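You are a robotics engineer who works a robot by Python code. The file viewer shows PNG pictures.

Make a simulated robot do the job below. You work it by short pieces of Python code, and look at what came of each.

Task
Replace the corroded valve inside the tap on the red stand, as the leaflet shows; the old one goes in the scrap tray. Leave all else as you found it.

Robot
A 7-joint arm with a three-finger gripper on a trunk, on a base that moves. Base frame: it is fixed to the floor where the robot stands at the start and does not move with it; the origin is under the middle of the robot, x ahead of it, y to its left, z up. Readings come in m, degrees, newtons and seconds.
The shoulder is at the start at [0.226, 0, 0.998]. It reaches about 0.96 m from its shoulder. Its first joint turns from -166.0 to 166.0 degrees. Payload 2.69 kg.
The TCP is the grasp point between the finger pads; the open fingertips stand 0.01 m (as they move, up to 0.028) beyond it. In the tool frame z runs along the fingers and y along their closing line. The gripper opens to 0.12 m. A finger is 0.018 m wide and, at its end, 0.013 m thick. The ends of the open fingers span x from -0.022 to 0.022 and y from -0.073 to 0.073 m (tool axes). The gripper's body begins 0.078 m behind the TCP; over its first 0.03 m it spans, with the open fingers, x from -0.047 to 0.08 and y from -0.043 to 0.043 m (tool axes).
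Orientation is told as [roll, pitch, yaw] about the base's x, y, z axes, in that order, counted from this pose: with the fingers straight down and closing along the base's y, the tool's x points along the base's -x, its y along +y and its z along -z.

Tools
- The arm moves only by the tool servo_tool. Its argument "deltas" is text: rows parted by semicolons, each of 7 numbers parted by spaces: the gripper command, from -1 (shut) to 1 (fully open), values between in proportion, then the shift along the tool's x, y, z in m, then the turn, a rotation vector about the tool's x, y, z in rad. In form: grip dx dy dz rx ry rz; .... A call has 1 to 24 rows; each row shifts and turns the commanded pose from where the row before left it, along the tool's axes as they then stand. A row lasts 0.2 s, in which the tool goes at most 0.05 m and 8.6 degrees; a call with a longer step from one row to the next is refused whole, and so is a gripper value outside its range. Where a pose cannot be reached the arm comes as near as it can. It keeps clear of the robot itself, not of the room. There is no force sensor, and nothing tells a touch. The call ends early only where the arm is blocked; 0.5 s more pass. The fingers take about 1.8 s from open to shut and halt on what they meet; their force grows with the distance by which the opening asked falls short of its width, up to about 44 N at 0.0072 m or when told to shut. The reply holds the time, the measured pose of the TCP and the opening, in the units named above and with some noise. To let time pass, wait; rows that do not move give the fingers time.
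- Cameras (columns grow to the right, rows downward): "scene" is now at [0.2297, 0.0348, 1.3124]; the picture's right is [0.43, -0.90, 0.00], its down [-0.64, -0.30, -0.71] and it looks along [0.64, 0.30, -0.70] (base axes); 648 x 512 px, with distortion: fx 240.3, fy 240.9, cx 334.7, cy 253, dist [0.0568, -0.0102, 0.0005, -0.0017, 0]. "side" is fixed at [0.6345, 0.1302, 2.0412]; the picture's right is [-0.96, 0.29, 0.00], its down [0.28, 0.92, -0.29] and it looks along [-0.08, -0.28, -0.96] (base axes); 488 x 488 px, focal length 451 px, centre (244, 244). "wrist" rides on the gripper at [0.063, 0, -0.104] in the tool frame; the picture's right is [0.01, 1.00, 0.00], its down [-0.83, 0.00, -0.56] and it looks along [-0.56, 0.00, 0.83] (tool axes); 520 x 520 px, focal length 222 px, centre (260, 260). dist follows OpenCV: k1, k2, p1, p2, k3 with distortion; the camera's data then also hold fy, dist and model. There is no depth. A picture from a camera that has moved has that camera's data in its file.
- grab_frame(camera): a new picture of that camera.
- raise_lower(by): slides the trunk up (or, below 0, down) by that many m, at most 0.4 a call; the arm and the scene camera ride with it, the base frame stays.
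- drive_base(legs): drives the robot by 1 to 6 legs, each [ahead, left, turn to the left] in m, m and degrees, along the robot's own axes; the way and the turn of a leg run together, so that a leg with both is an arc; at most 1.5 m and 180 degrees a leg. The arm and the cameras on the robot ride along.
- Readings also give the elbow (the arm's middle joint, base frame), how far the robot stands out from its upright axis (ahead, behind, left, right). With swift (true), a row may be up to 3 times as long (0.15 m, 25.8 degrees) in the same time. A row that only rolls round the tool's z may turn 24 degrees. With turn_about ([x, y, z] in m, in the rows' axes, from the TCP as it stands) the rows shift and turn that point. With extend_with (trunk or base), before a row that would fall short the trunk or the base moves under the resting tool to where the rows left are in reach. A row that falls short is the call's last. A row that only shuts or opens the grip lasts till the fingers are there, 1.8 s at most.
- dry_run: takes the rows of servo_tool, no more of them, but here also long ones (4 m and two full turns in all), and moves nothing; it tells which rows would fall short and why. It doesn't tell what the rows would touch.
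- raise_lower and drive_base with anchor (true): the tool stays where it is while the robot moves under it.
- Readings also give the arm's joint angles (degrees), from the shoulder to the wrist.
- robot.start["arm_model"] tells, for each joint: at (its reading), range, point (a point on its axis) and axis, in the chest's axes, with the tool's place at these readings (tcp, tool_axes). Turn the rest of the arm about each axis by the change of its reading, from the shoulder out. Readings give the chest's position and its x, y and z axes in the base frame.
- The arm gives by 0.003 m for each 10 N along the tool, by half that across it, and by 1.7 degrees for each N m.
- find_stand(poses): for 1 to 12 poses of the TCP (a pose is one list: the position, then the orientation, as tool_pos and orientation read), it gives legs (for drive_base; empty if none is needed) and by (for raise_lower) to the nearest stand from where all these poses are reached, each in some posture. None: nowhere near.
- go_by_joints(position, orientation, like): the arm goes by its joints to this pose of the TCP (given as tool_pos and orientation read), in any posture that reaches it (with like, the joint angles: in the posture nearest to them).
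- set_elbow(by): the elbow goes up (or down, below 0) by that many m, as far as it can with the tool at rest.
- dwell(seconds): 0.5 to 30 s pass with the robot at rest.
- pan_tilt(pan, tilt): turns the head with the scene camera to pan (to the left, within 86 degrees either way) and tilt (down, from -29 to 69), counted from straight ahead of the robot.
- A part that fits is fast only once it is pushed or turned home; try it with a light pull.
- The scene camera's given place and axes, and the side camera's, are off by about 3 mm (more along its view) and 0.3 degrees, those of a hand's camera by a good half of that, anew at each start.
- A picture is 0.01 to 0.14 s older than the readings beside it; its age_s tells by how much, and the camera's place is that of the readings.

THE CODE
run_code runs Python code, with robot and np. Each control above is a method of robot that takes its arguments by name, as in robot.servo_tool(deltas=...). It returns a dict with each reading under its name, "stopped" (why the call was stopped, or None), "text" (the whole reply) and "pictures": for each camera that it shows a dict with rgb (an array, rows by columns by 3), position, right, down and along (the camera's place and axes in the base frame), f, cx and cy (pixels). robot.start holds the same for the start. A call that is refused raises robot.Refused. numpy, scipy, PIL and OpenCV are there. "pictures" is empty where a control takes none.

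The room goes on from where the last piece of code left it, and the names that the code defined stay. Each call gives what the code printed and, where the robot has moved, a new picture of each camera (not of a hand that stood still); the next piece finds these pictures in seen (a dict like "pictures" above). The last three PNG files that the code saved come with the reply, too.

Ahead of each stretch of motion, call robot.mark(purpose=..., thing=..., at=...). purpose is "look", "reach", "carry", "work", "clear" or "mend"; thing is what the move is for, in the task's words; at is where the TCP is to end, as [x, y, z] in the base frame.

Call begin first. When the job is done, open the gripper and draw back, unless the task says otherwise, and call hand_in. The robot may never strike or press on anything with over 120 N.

Request:
begin()

```text
The code runs in /workdir/runs/start0.
time: 0.0
tool_pos: [0.4117, 0.2787, 1.1013]
orientation: [0.0, 0.0, 0.0]
finger_gap: 0.1201
joint angles: [8.4, 116.0, -51.5, 108.9, -49.7, 112.8, -61.8]
elbow: [0.5392, -0.0178, 1.1757]
trunk travel left (down, up): [-0.575, 0.038]
robot x, y, heading: [-0.0011, 0.0015, 0.3]
stands out: [0.617, 0.306, 0.361, 0.306]
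chest position: [0.1262, 0.0003, 0.9983]
chest axes: [[1.0, 0.0, 0.0], [0.0, 1.0, 0.0], [0.0, 0.0, 1.0]]
head pan, tilt: [25.3, 44.8]
at 0 s; pictures: scene, wrist, side
```

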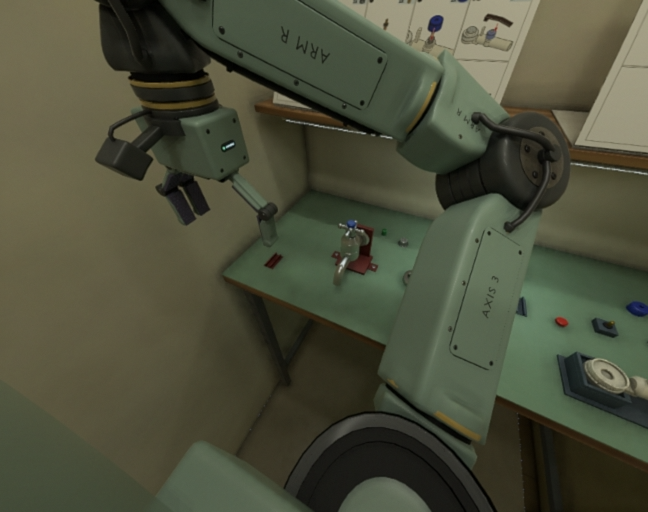

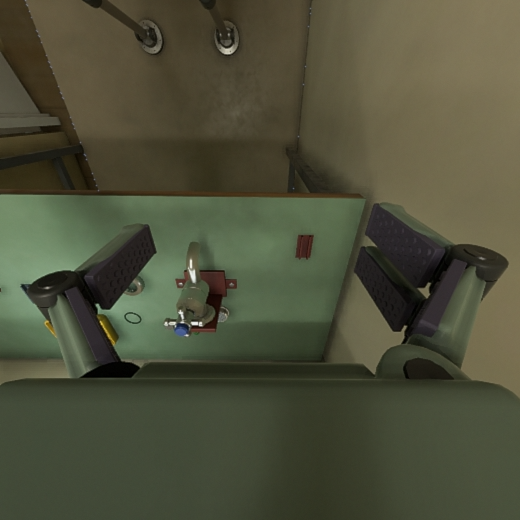

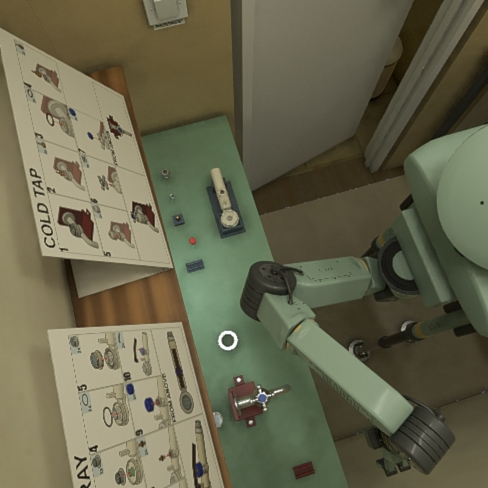

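```python
import numpy as np, cv2, os, json
from PIL import Image
print(robot.start.keys())
for k,v in robot.start.items():
    if k!='pictures': print(k, v)
for k,p in robot.start['pictures'].items():
    print(k,{a:b for a,b in p.items() if a!='rgb'}, p['rgb'].shape)
def save(p,name,box=None,scale=2,rot=0):
    im=p['rgb'] if isinstance(p,dict) else p
    im=Image.fromarray(np.asarray(im).astype(np.uint8))
    if box: im=im.crop(box)
    im=im.resize((int(im.width*scale),int(im.height*scale)),Image.LANCZOS)
    if rot: im=im.rotate(rot,expand=True)
    im.save(name)
P=robot.start['pictures']
save(P['side'],'side.png',scale=3)
save(P['scene'],'scene.png',scale=2.5)
save(P['wrist'],'wrist.png',scale=2.5)
print(os.getcwd(), os.listdir('.'))
```

```text
dict_keys(['stopped', 'text', 'time', 'tool_pos', 'orientation', 'finger_gap', 'joint angles', 'elbow', 'trunk travel left (down, up)', 'robot x, y, heading', 'stands out', 'chest position', 'chest axes', 'head pan, tilt', 'pictures', 'arm_model'])
stopped None
text time: 0.0
tool_pos: [0.4117, 0.2787, 1.1013]
orientation: [0.0, 0.0, 0.0]
finger_gap: 0.1201
joint angles: [8.4, 116.0, -51.5, 108.9, -49.7, 112.8, -61.8]
elbow: [0.5392, -0.0178, 1.1757]
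trunk travel left (down, up): [-0.575, 0.038]
robot x, y, heading: [-0.0011, 0.0015, 0.3]
stands out: [0.617, 0.306, 0.361, 0.306]
chest position: [0.1262, 0.0003, 0.9983]
chest axes: [[1.0, 0.0, 0.0], [0.0, 1.0, 0.0], [0.0, 0.0, 1.0]]
head pan, tilt: [25.3, 44.8]
time 0.0
tool_pos [0.4117, 0.2787, 1.1013]
orientation [0.0, 0.0, 0.0]
finger_gap 0.1201
joint angles [8.4, 116.0, -51.5, 108.9, -49.7, 112.8, -61.8]
elbow [0.5392, -0.0178, 1.1757]
trunk travel left (down, up) [-0.575, 0.038]
robot x, y, heading [-0.0011, 0.0015, 0.3]
stands out [0.617, 0.306, 0.361, 0.306]
chest position [0.1262, 0.0003, 0.9983]
chest axes [[1.0, 0.0, 0.0], [0.0, 1.0, 0.0], [0.0, 0.0, 1.0]]
head pan, tilt [25.3, 44.8]
arm_model {'at': [8.4, 115.99, -51.46, 108.89, -49.72, 112.8, -61.84], 'range': [[-164.0, 164.0], [-66.0, 124.0], [-147.0, 147.0], [2.0, 147.0], [-164.0, 164.0], [-115.0, 115.0], [-172.0, 172.0]], 'point': [[0.1, 0.0, 0.1], [0.1, 0.0, 0.0], [0.196, -0.0142, 0.0473], [0.4146, -0.0186, 0.1775], [0.3924, 0.0799, 0.2432], [0.2858, 0.2788, 0.3382], [0.2858, 0.2788, 0.2682]], 'axis': [[0.0, 0.0, -1.0], [-0.1461, -0.9893, 0.0], [0.8892, -0.1314, 0.4382], [-0.4301, -0.5663, 0.703], [-0.4354, 0.8123, 0.388], [-0.8814, -0.4723, -0.0002], [-0.0002, 0.0006, -1.0]], 'slides': [False, False, False, False, False, False, False], 'tcp': [0.2858, 0.2789, 0.1028], 'tool_axes': [[-1.0, -0.0005, 0.0002], [-0.0005, 1.0, 0.0006], [-0.0002, 0.0006, -1.0]]}
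scene {'position': array([0.2297, 0.0348, 1.3124]), 'right': array([ 0.4273, -0.9041,  0.    ]), 'down': array([-0.6368, -0.3009, -0.7099]), 'along': array([ 0.6418,  0.3033, -0.7043]), 'f': 240.3, 'cx': 334.7, 'cy': 253.0, 'fy': 240.9, 'dist': array([ 0.0568, -0.0102,  0.0005, -0.0017,  0.    ]), 'model': 'radial', 'age_s': 0.019} (512, 648, 3)
wrist {'position': array([0.3487, 0.2772, 1.2058]), 'right': array([-5.3e-03,  1.0e+00,  1.0e-04]), 'down': array([0.8308, 0.0043, 0.5565]), 'along': array([ 0.5565,  0.003 , -0.8308]), 'f': 221.9, 'cx': 260.0, 'cy': 260.0, 'age_s': 0.044} (520, 520, 3)
side {'position': array([0.6345, 0.1302, 2.0412]), 'right': array([-0.9572,  0.2895,  0.    ]), 'down': array([ 0.2768,  0.9151, -0.2932]), 'along': array([-0.0849, -0.2806, -0.9561]), 'f': 450.6, 'cx': 244.0, 'cy': 244.0, 'age_s': 0.02} (488, 488, 3)
/workdir/runs/start0 ['now.json', 'wrist.png', '.link', '.new', '.mark', 'scene.png', '.shown', 'printed.txt', 'pics', 'side.png']
at 0 s; pictures: side.png, scene.png, wrist.png
```

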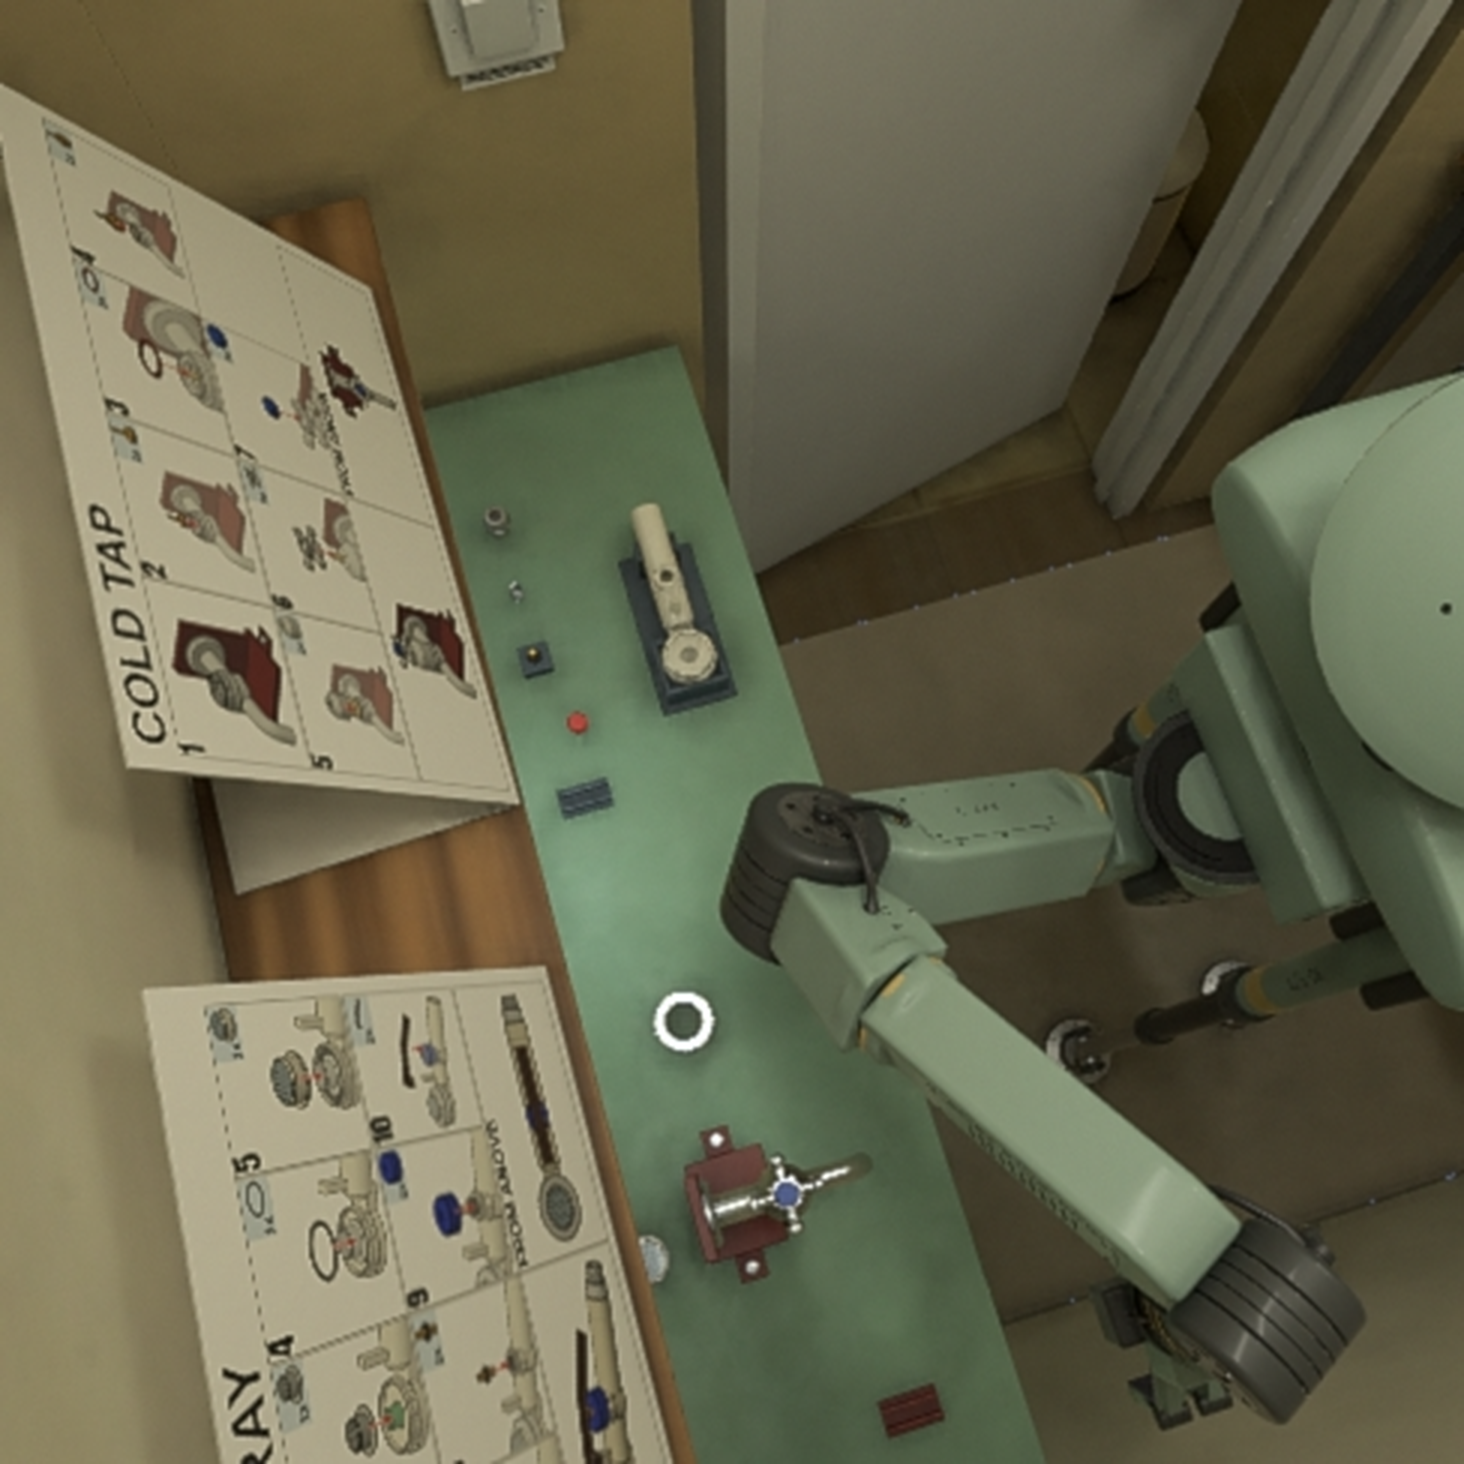

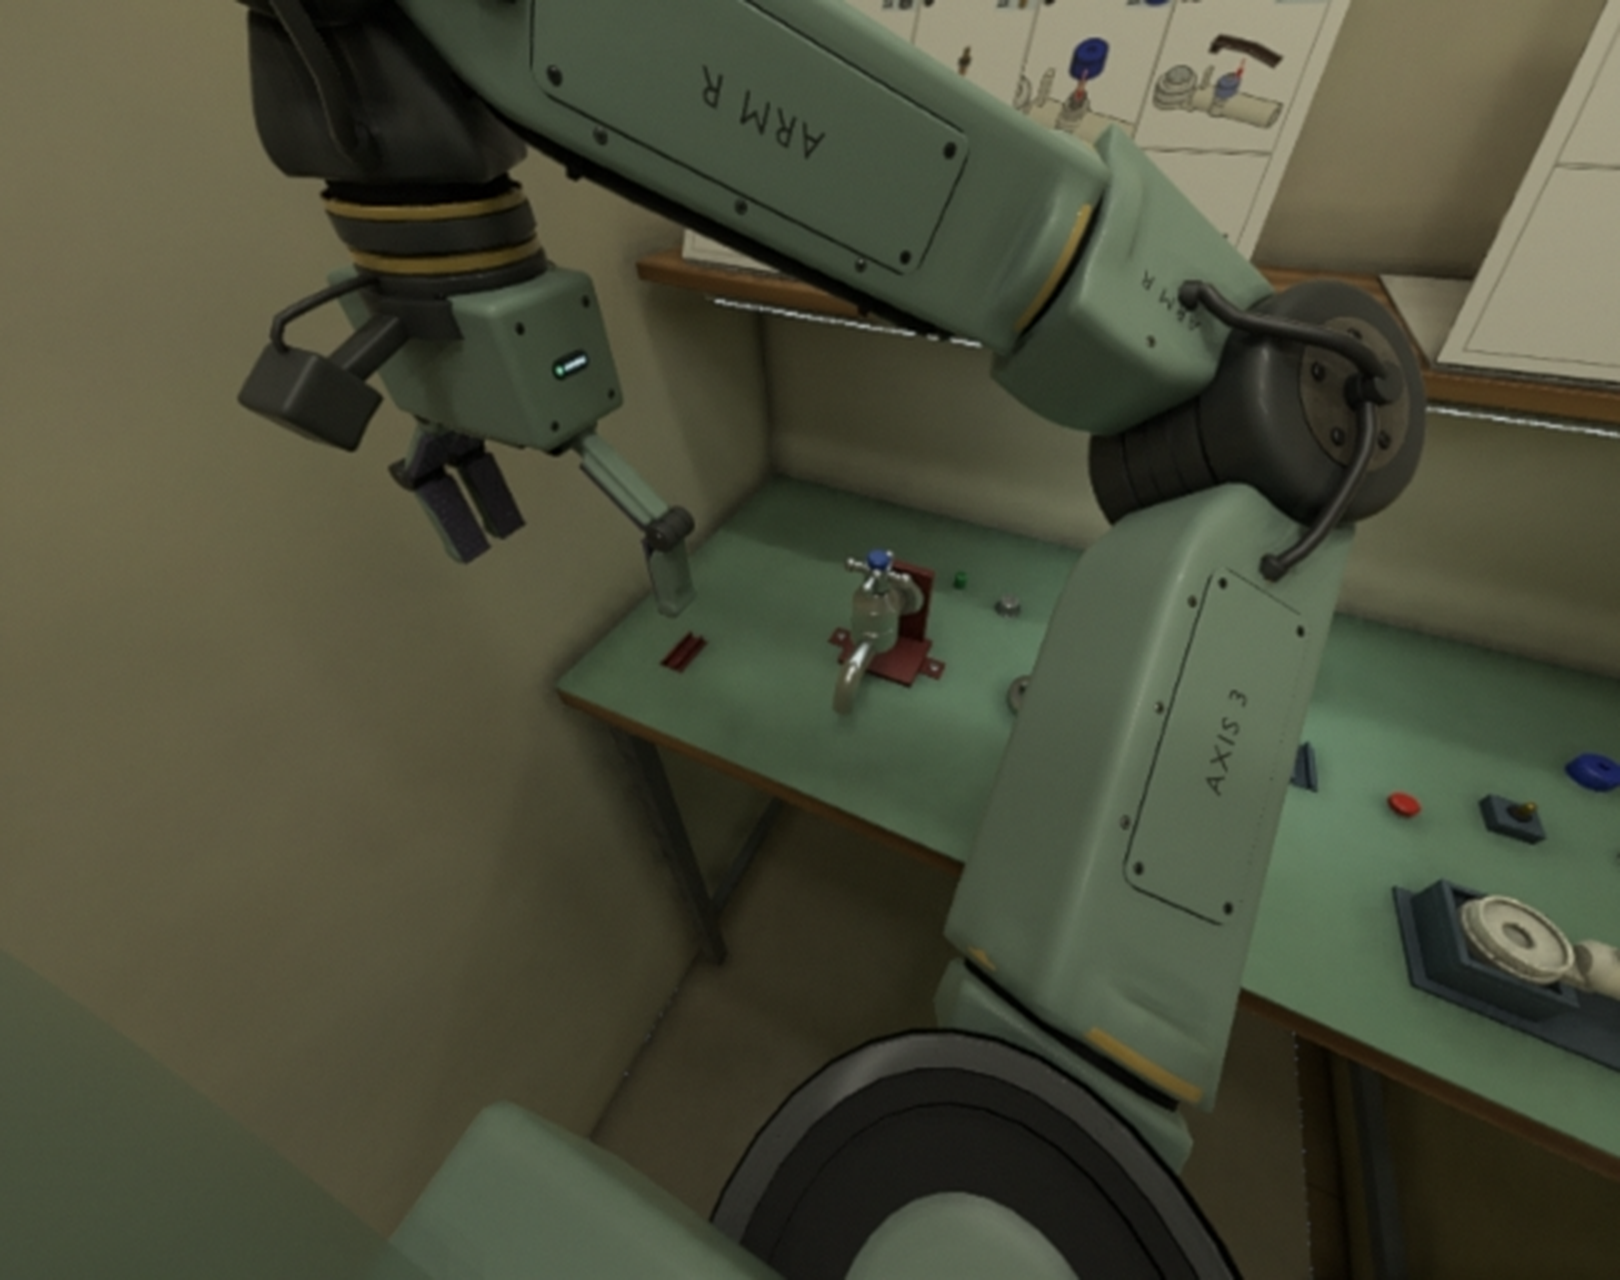

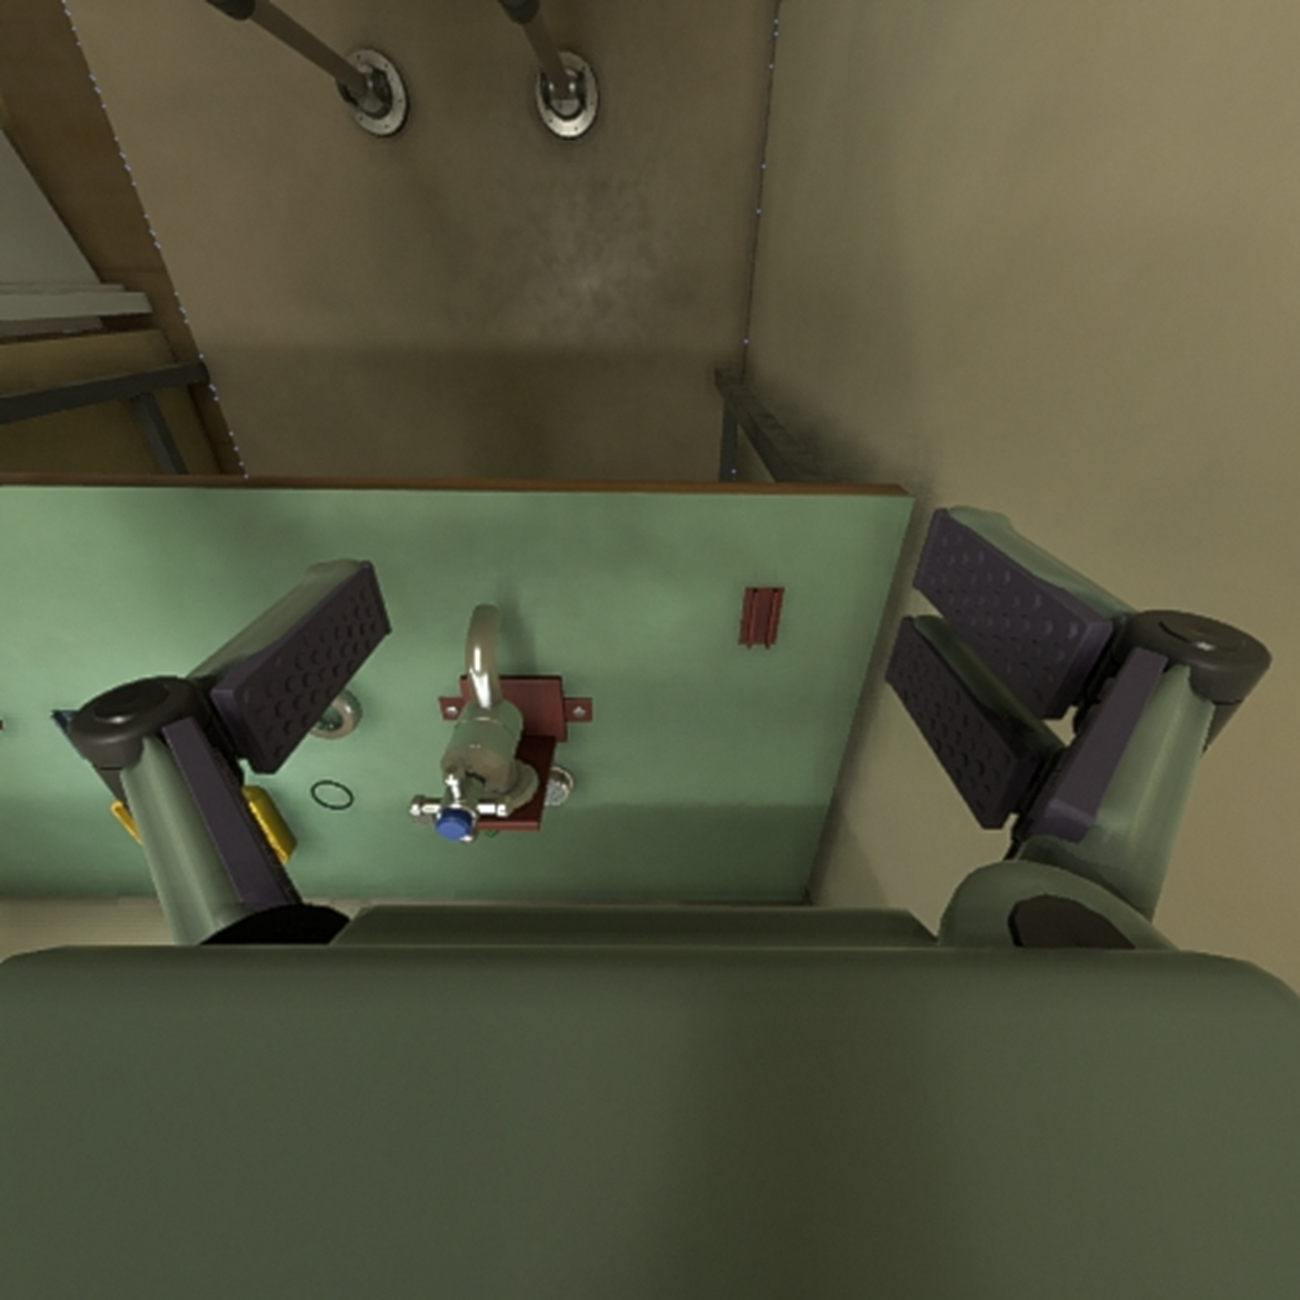

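```python
robot.mark(purpose="look", thing="leaflet", at=[0.4117,0.2787,1.1013])
r=robot.pan_tilt(pan=-25,tilt=12)
print(r['text'])
def grab(cam,n=1):
    ps=[robot.grab_frame(camera=cam)['pictures'][cam] for i in range(n)]
    p=dict(ps[-1]); p['rgb']=np.mean([q['rgb'].astype(float) for q in ps],axis=0)
    return p
s1=grab('scene',6)
save(s1,'a.png',scale=2.5)
```

```text
time: 1.6
tool_pos: [0.4117, 0.2787, 1.1013]
orientation: [0.0, 0.0, 0.0]
finger_gap: 0.1201
joint angles: [8.4, 116.0, -51.5, 108.9, -49.7, 112.8, -61.8]
elbow: [0.5392, -0.0178, 1.1757]
trunk travel left (down, up): [-0.575, 0.038]
robot x, y, heading: [-0.0011, 0.0015, 0.3]
stands out: [0.617, 0.306, 0.361, 0.306]
chest position: [0.1262, 0.0003, 0.9983]
chest axes: [[1.0, 0.0, 0.0], [0.0, 1.0, 0.0], [0.0, 0.0, 1.0]]
head pan, tilt: [-24.9, 12.0]
at 2 s; pictures: scene, wrist, side, a.png
```

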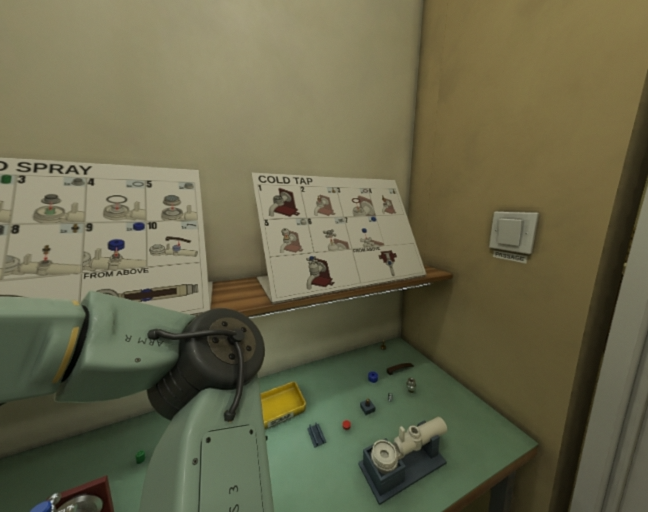

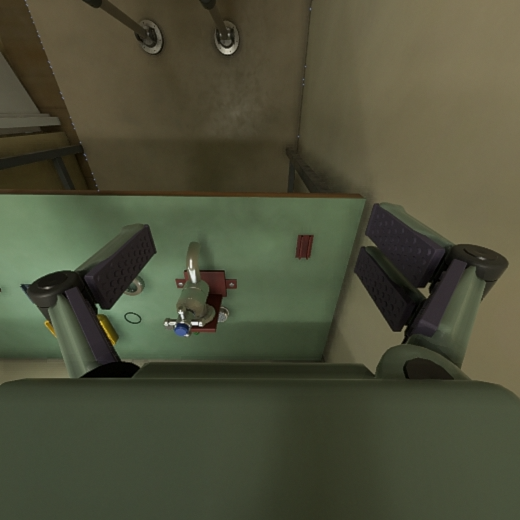

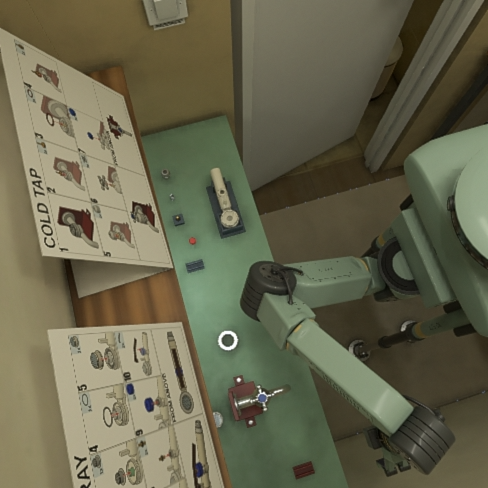

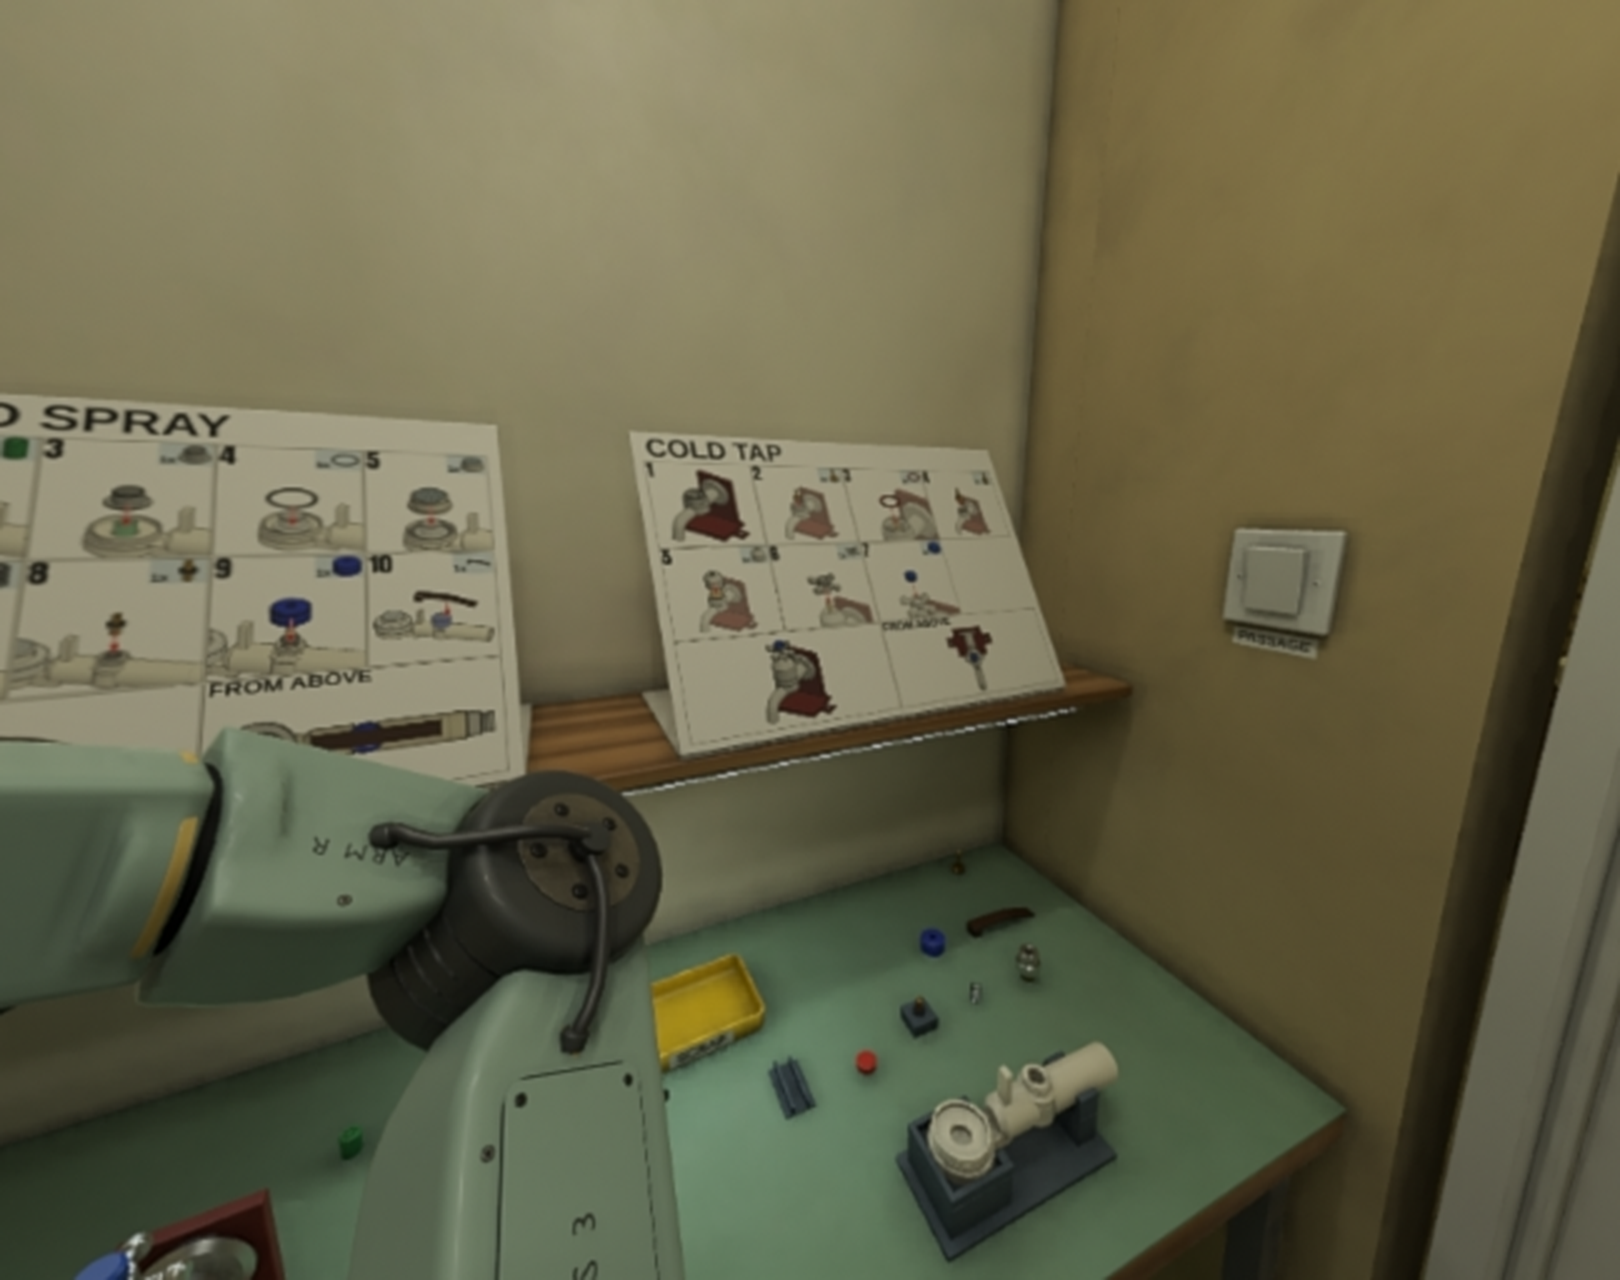

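```python
sd=grab('side',12)
def rect(p,quad,W,H,name):
    M=cv2.getPerspectiveTransform(np.float32(quad),np.float32([[0,0],[W,0],[W,H],[0,H]]))
    im=cv2.warpPerspective(p['rgb'].astype(np.float32),M,(W,H),flags=cv2.INTER_LANCZOS4)
    im=np.clip(im*1.35,0,255).astype(np.uint8)
    Image.fromarray(im).save(name)
rect(sd,np.array([[128,768],[-12,80],[375,290],[520,803]])/3-0.33,1600,1150,'a.png')
rect(s1,np.array([[628,430],[990,450],[1068,687],[683,757]])/2.5-0.3,1600,1150,'b.png')
```

```text
at 2 s; pictures: a.png, b.png
```

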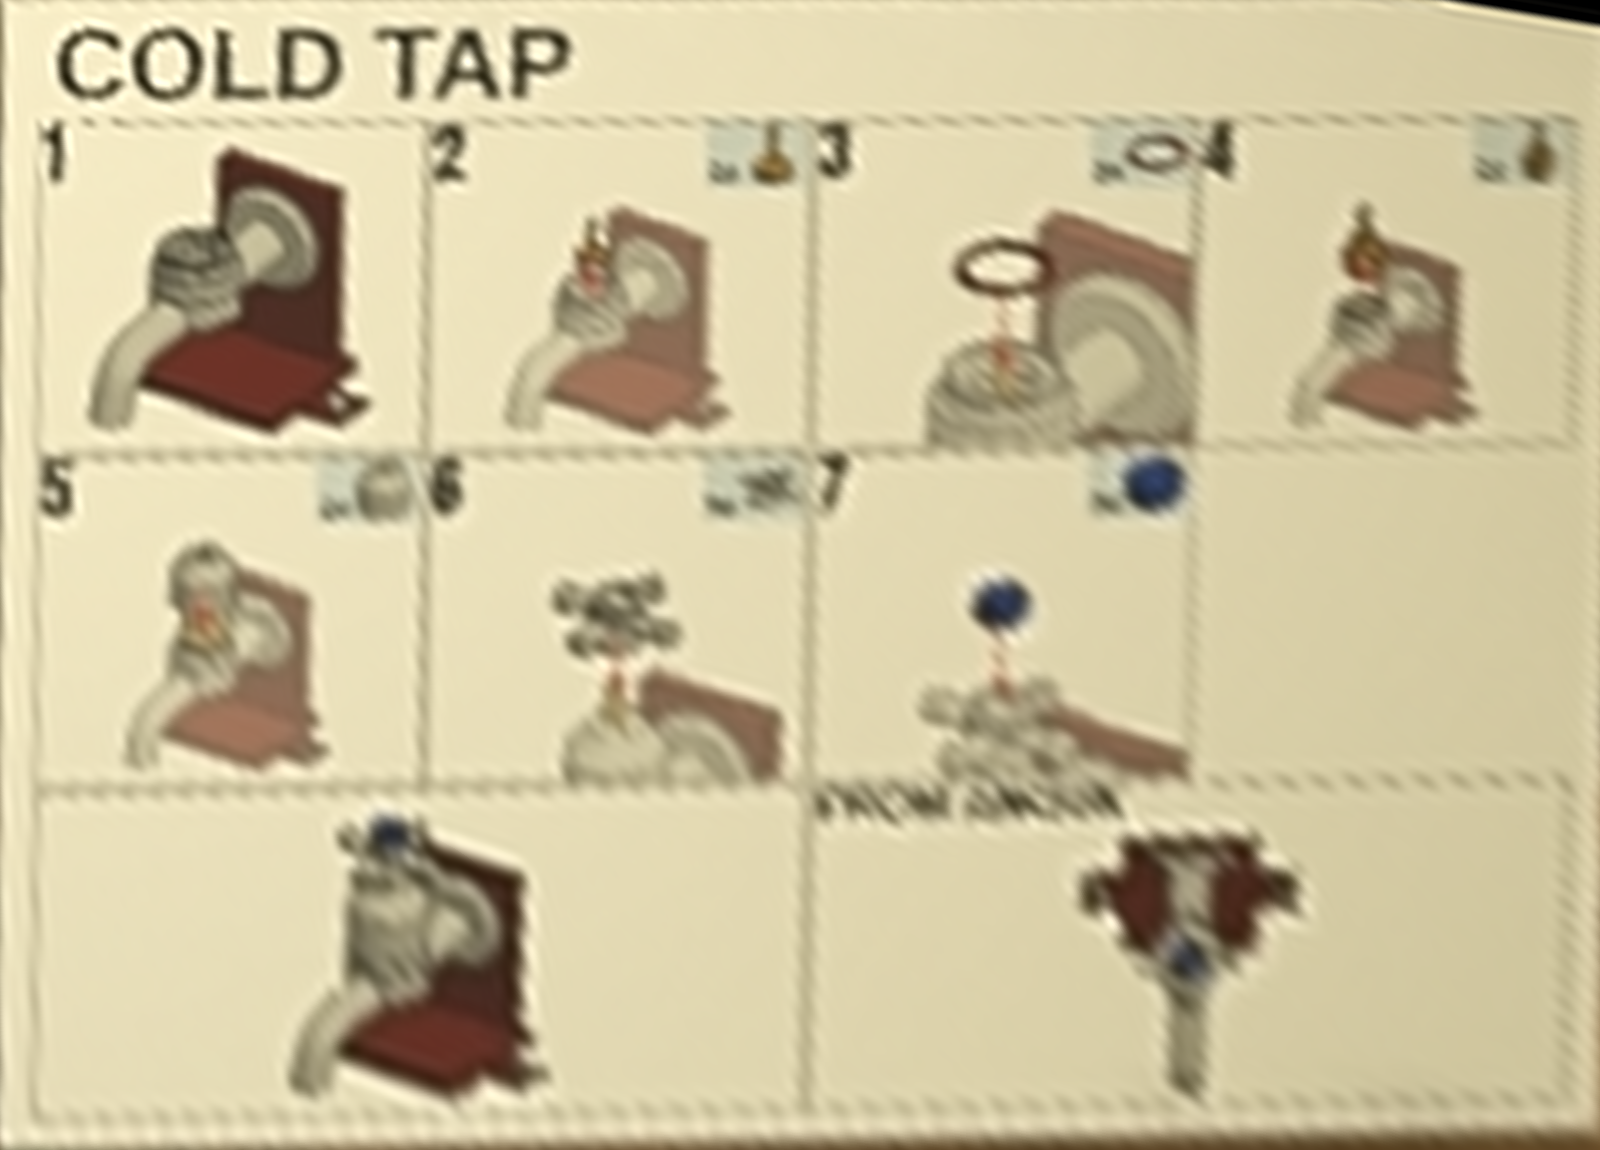

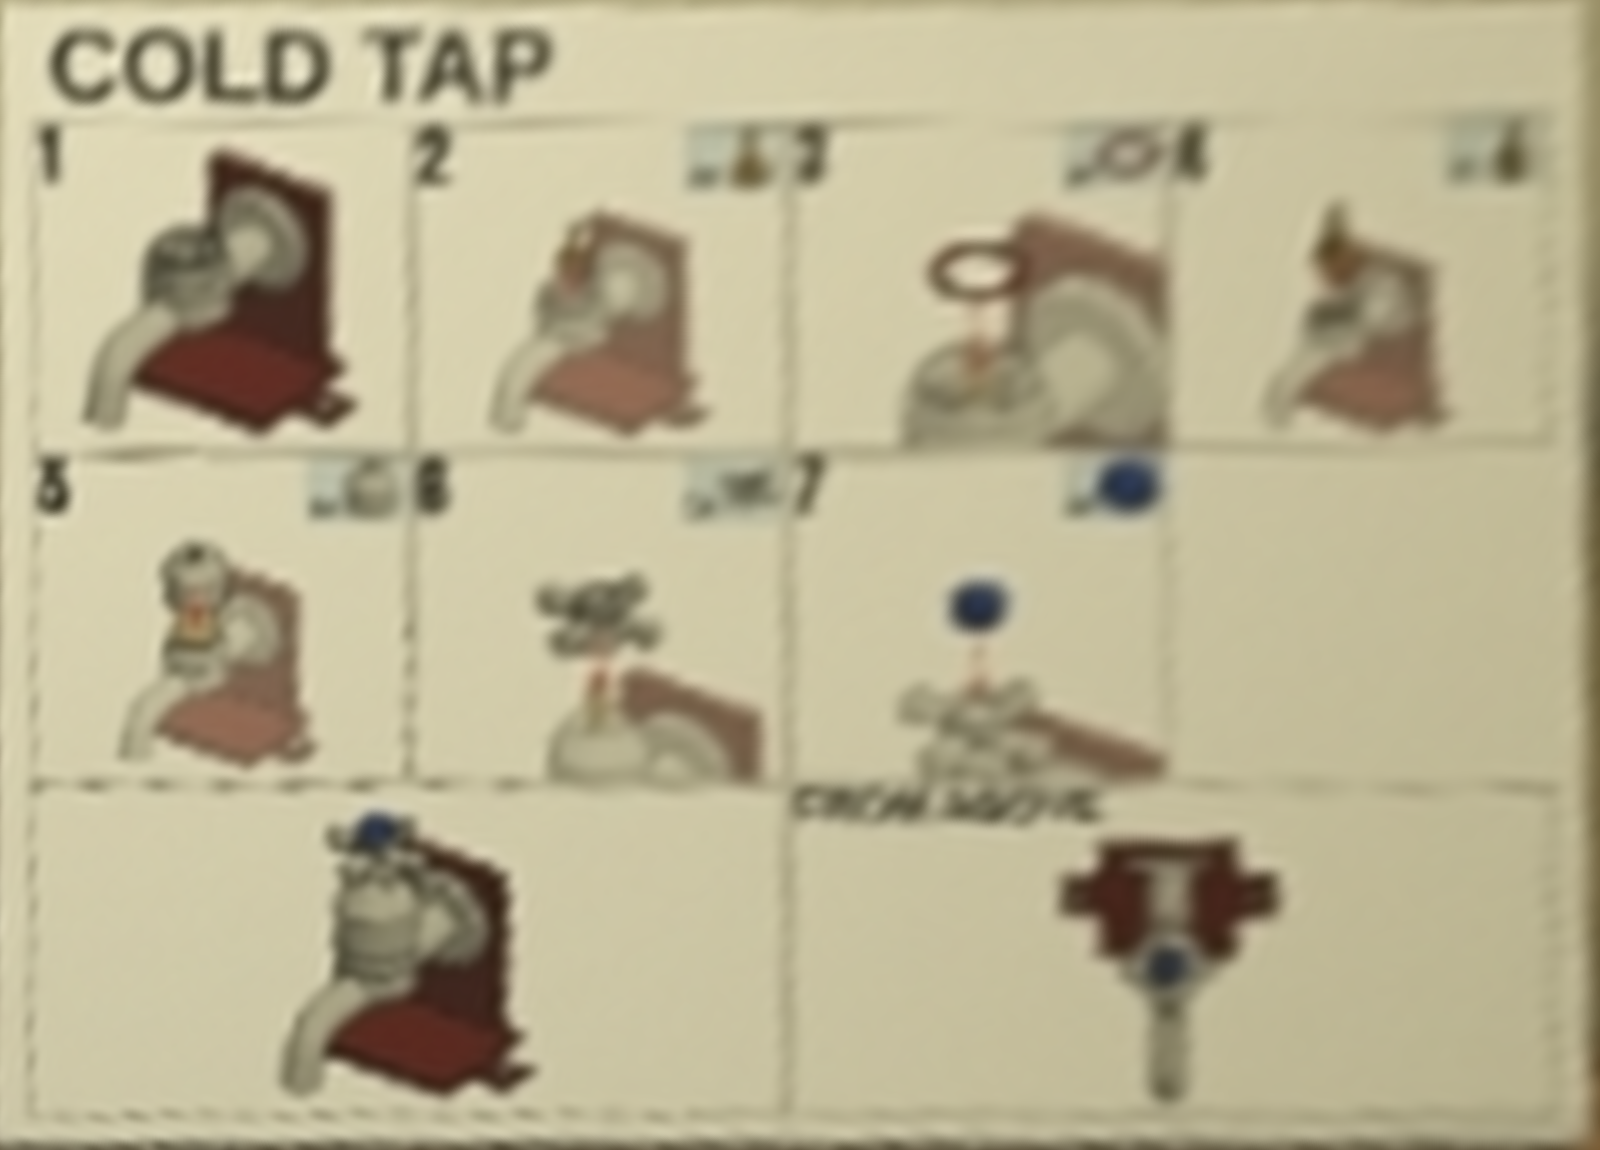

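```python
def ray(p,u,v):
    fx=p['f']; fy=p.get('fy',fx)
    if 'dist' in p and p['dist'] is not None:
        K=np.array([[fx,0,p['cx']],[0,fy,p['cy']],[0,0,1.]])
        x,y=cv2.undistortPointsIter(np.array([[[u,v]]],float),K,np.array(p['dist'],float),None,None,(3,100,1e-9))[0,0]
    else: x,y=(u-p['cx'])/fx,(v-p['cy'])/fy
    d=x*np.array(p['right'])+y*np.array(p['down'])+np.array(p['along'])
    return np.array(p['position'],float),d/np.linalg.norm(d)
def proj(p,X):
    X=np.atleast_2d(np.array(X,float))-np.array(p['position'])
    c=np.stack([X@np.array(p['right']),X@np.array(p['down']),X@np.array(p['along'])],1)
    fx=p['f']; fy=p.get('fy',fx)
    K=np.array([[fx,0,p['cx']],[0,fy,p['cy']],[0,0,1.]])
    d=np.array(p['dist'],float) if 'dist' in p else np.zeros(5)
    return cv2.projectPoints(c,np.zeros(3),np.zeros(3),K,d)[0][:,0,:].squeeze()
def tri(*obs):
    A=np.zeros((3,3));b=np.zeros(3);R=[]
    for p,u,v in obs:
        o,d=ray(p,u,v);M=np.eye(3)-np.outer(d,d);A+=M;b+=M@o;R.append((o,M))
    X=np.linalg.solve(A,b)
    return X.round(4),[round(float(np.linalg.norm(M@(X-o))),4) for o,M in R]
def onz(p,u,v,z):
    o,d=ray(p,u,v);return (o+d*(z-o[2])/d[2]).round(4)
s0=P['scene'];w0=grab('wrist',8)
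print('cap',tri((sd,787/3,1194/3),(s0,878/2.5,557/2.5),(w0,452/2.5,826/2.5)))
print('red rack',tri((sd,911/3,1410/3),(s0,684/2.5,652/2.5),(w0,761/2.5,618/2.5)))
print('boltL',tri((sd,752/3,1267/3),(s0,839/2.5,637/2.5),(w0,579/2.5,711/2.5)))
print('boltR',tri((sd,716/3,1139/3),(s0,934/2.5,668/2.5),(w0,451/2.5,710/2.5)))
print('red cap',tri((sd,577/3,722/3),(s0,1404/2.5,803/2.5),(s1,866/2.5,1061/2.5)))
print('table corner',tri((sd,680/3,346/3),(s1,1347/2.5,1108/2.5)))
print('shelf corner',tri((sd,365/3,200/3),(s1,1130/2.5,685/2.5)))
print('leaflet corner',tri((sd,520/3,803/3),(s1,683/2.5,757/2.5)))
print('leaflet top',tri((sd,128/3,768/3),(s1,628/2.5,430/2.5)))
save(s1['rgb'].clip(0,170)*1.5,'a.png',box=(250,325,450,455),scale=8)
save(sd['rgb'].clip(0,200)*1.25,'b.png',box=(140,150,240,290),scale=9)
save(w0['rgb'].clip(0,200)*1.25,'c.png',box=(100,220,330,360),scale=7)
```

```text
cap (array([0.6038, 0.1719, 1.0051]), [0.0025, 0.002, 0.0039])
red rack (array([0.5552, 0.3626, 0.8536]), [0.0013, 0.0024, 0.0027])
boltL (array([0.644 , 0.2242, 0.8549]), [0.0023, 0.0035, 0.0037])
boltR (array([0.6438, 0.1189, 0.8554]), [0.0024, 0.0018, 0.0031])
red cap (array([ 0.6624, -0.2671,  0.8577]), [0.0006, 0.0021, 0.0026])
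table corner (array([ 0.4605, -0.6248,  0.8519]), [0.0011, 0.0011])
shelf corner (array([ 0.7035, -0.6237,  1.1605]), [0.0003, 0.0003])
leaflet corner (array([ 0.7065, -0.1199,  1.1642]), [0.0008, 0.0008])
leaflet top (array([ 0.8568, -0.1137,  1.4293]), [0.0008, 0.0008])
at 2 s; pictures: a.png, b.png, c.png
```

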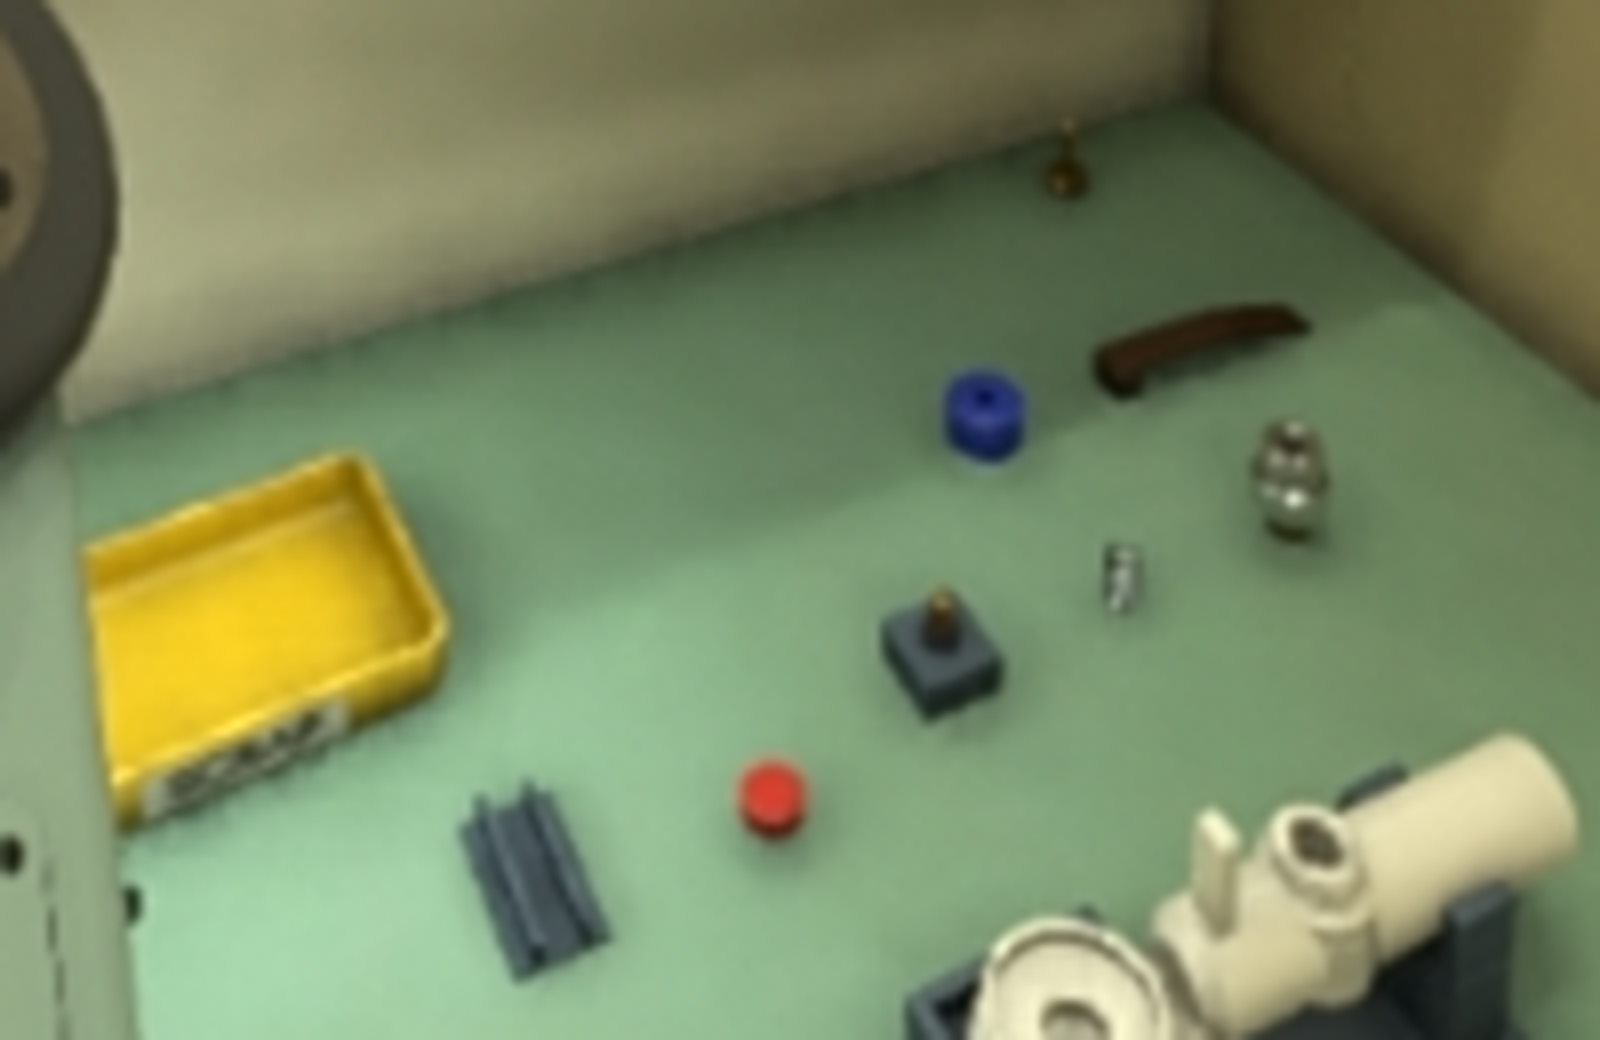

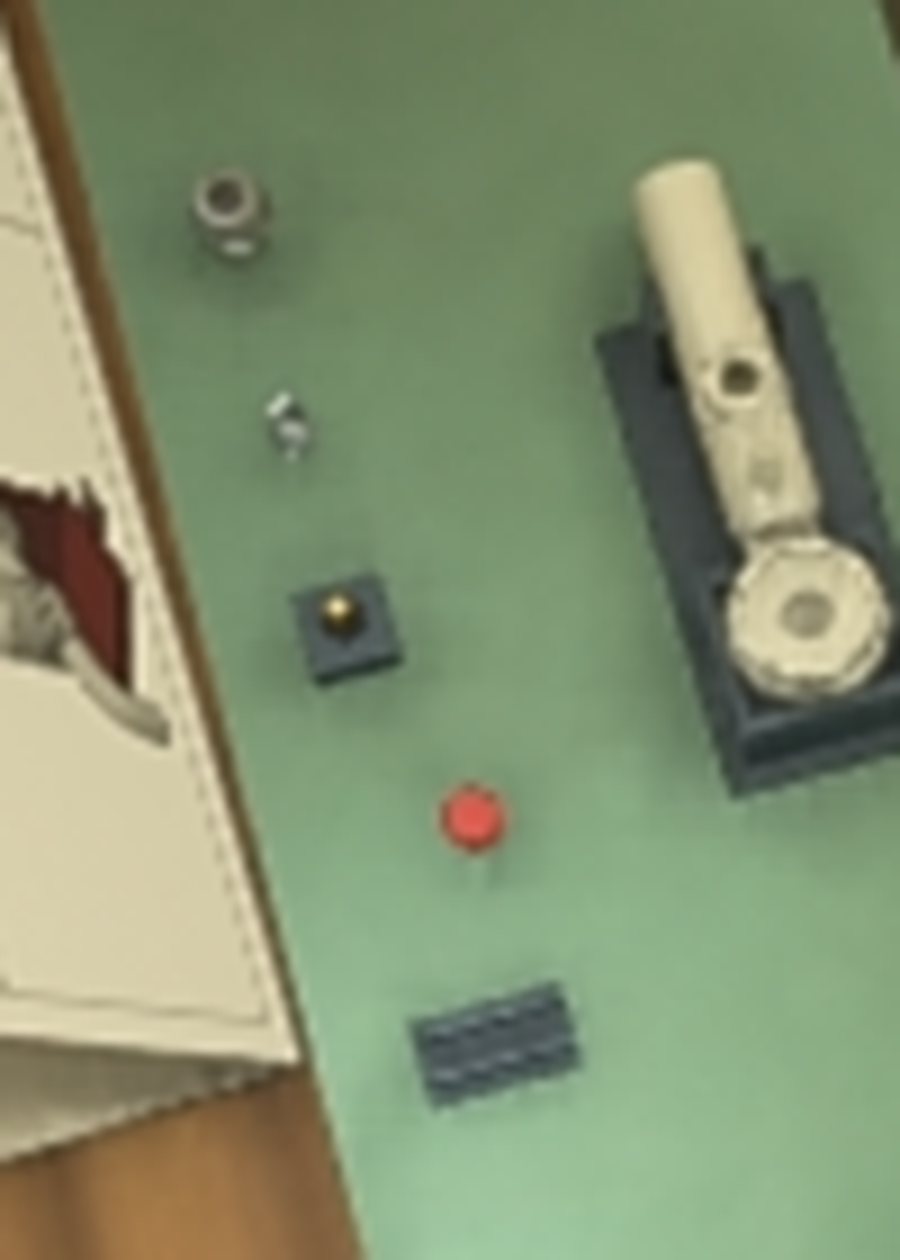

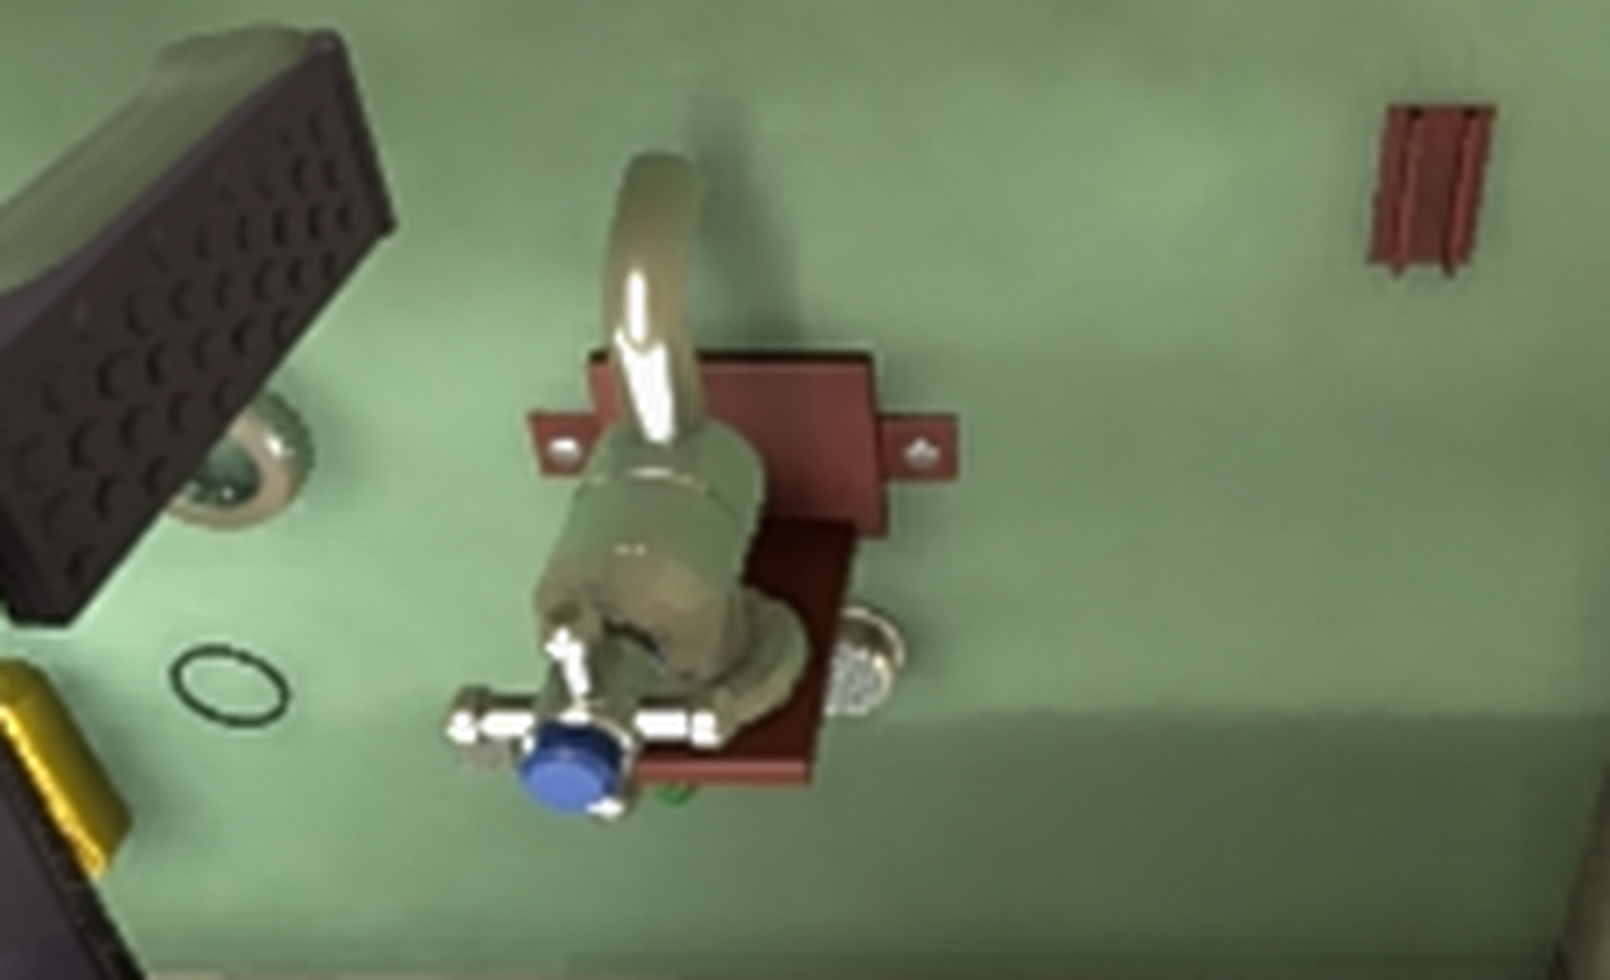

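```python
s1=grab('scene',16)
save(s1['rgb'].clip(0,170)*1.5,'a.png',box=(0,170,210,310),scale=7.5)
save(s1['rgb'].clip(0,170)*1.5,'b.png',box=(250,180,410,260),scale=10)
save(sd['rgb'].clip(0,200)*1.25,'c.png',box=(10,40,150,260),scale=7,rot=-105)
print('spare',onz(s1,250+1066/8-.5,325+185/8-.5,0.854))
print('corner',onz(s1,250+1212/8-.5,325+95/8-.5,0.852))
print('tray',[onz(s1,250+u/8-.5,325+v/8-.5,0.877) for u,v in [(350,455),(450,630),(110,785)]])
print('lever',[onz(s1,250+u/8-.5,325+v/8-.5,0.86) for u,v in [(1110,370),(1305,325)]])
print('blue',[onz(s1,250+u/8-.5,325+v/8-.5,0.862) for u,v in [(985,420)]])
print('left corner',onz(w0,914/2.5,497/2.5,0.852),onz(w0,806/2.5,900/2.5,0.852))
```

```text
spare [ 0.8724 -0.5221  0.854 ]
corner [ 0.9059 -0.6323  0.852 ]
tray [array([ 0.8207, -0.183 ,  0.877 ]), array([ 0.7365, -0.1916,  0.877 ]), array([ 0.7283, -0.0898,  0.877 ])]
lever [array([ 0.7618, -0.4613,  0.86  ]), array([ 0.7513, -0.5471,  0.86  ])]
blue [array([ 0.7572, -0.4018,  0.862 ])]
left corner [0.4655 0.4489 0.852 ] [0.9156 0.4518 0.852 ]
at 2 s; pictures: a.png, b.png, c.png
```

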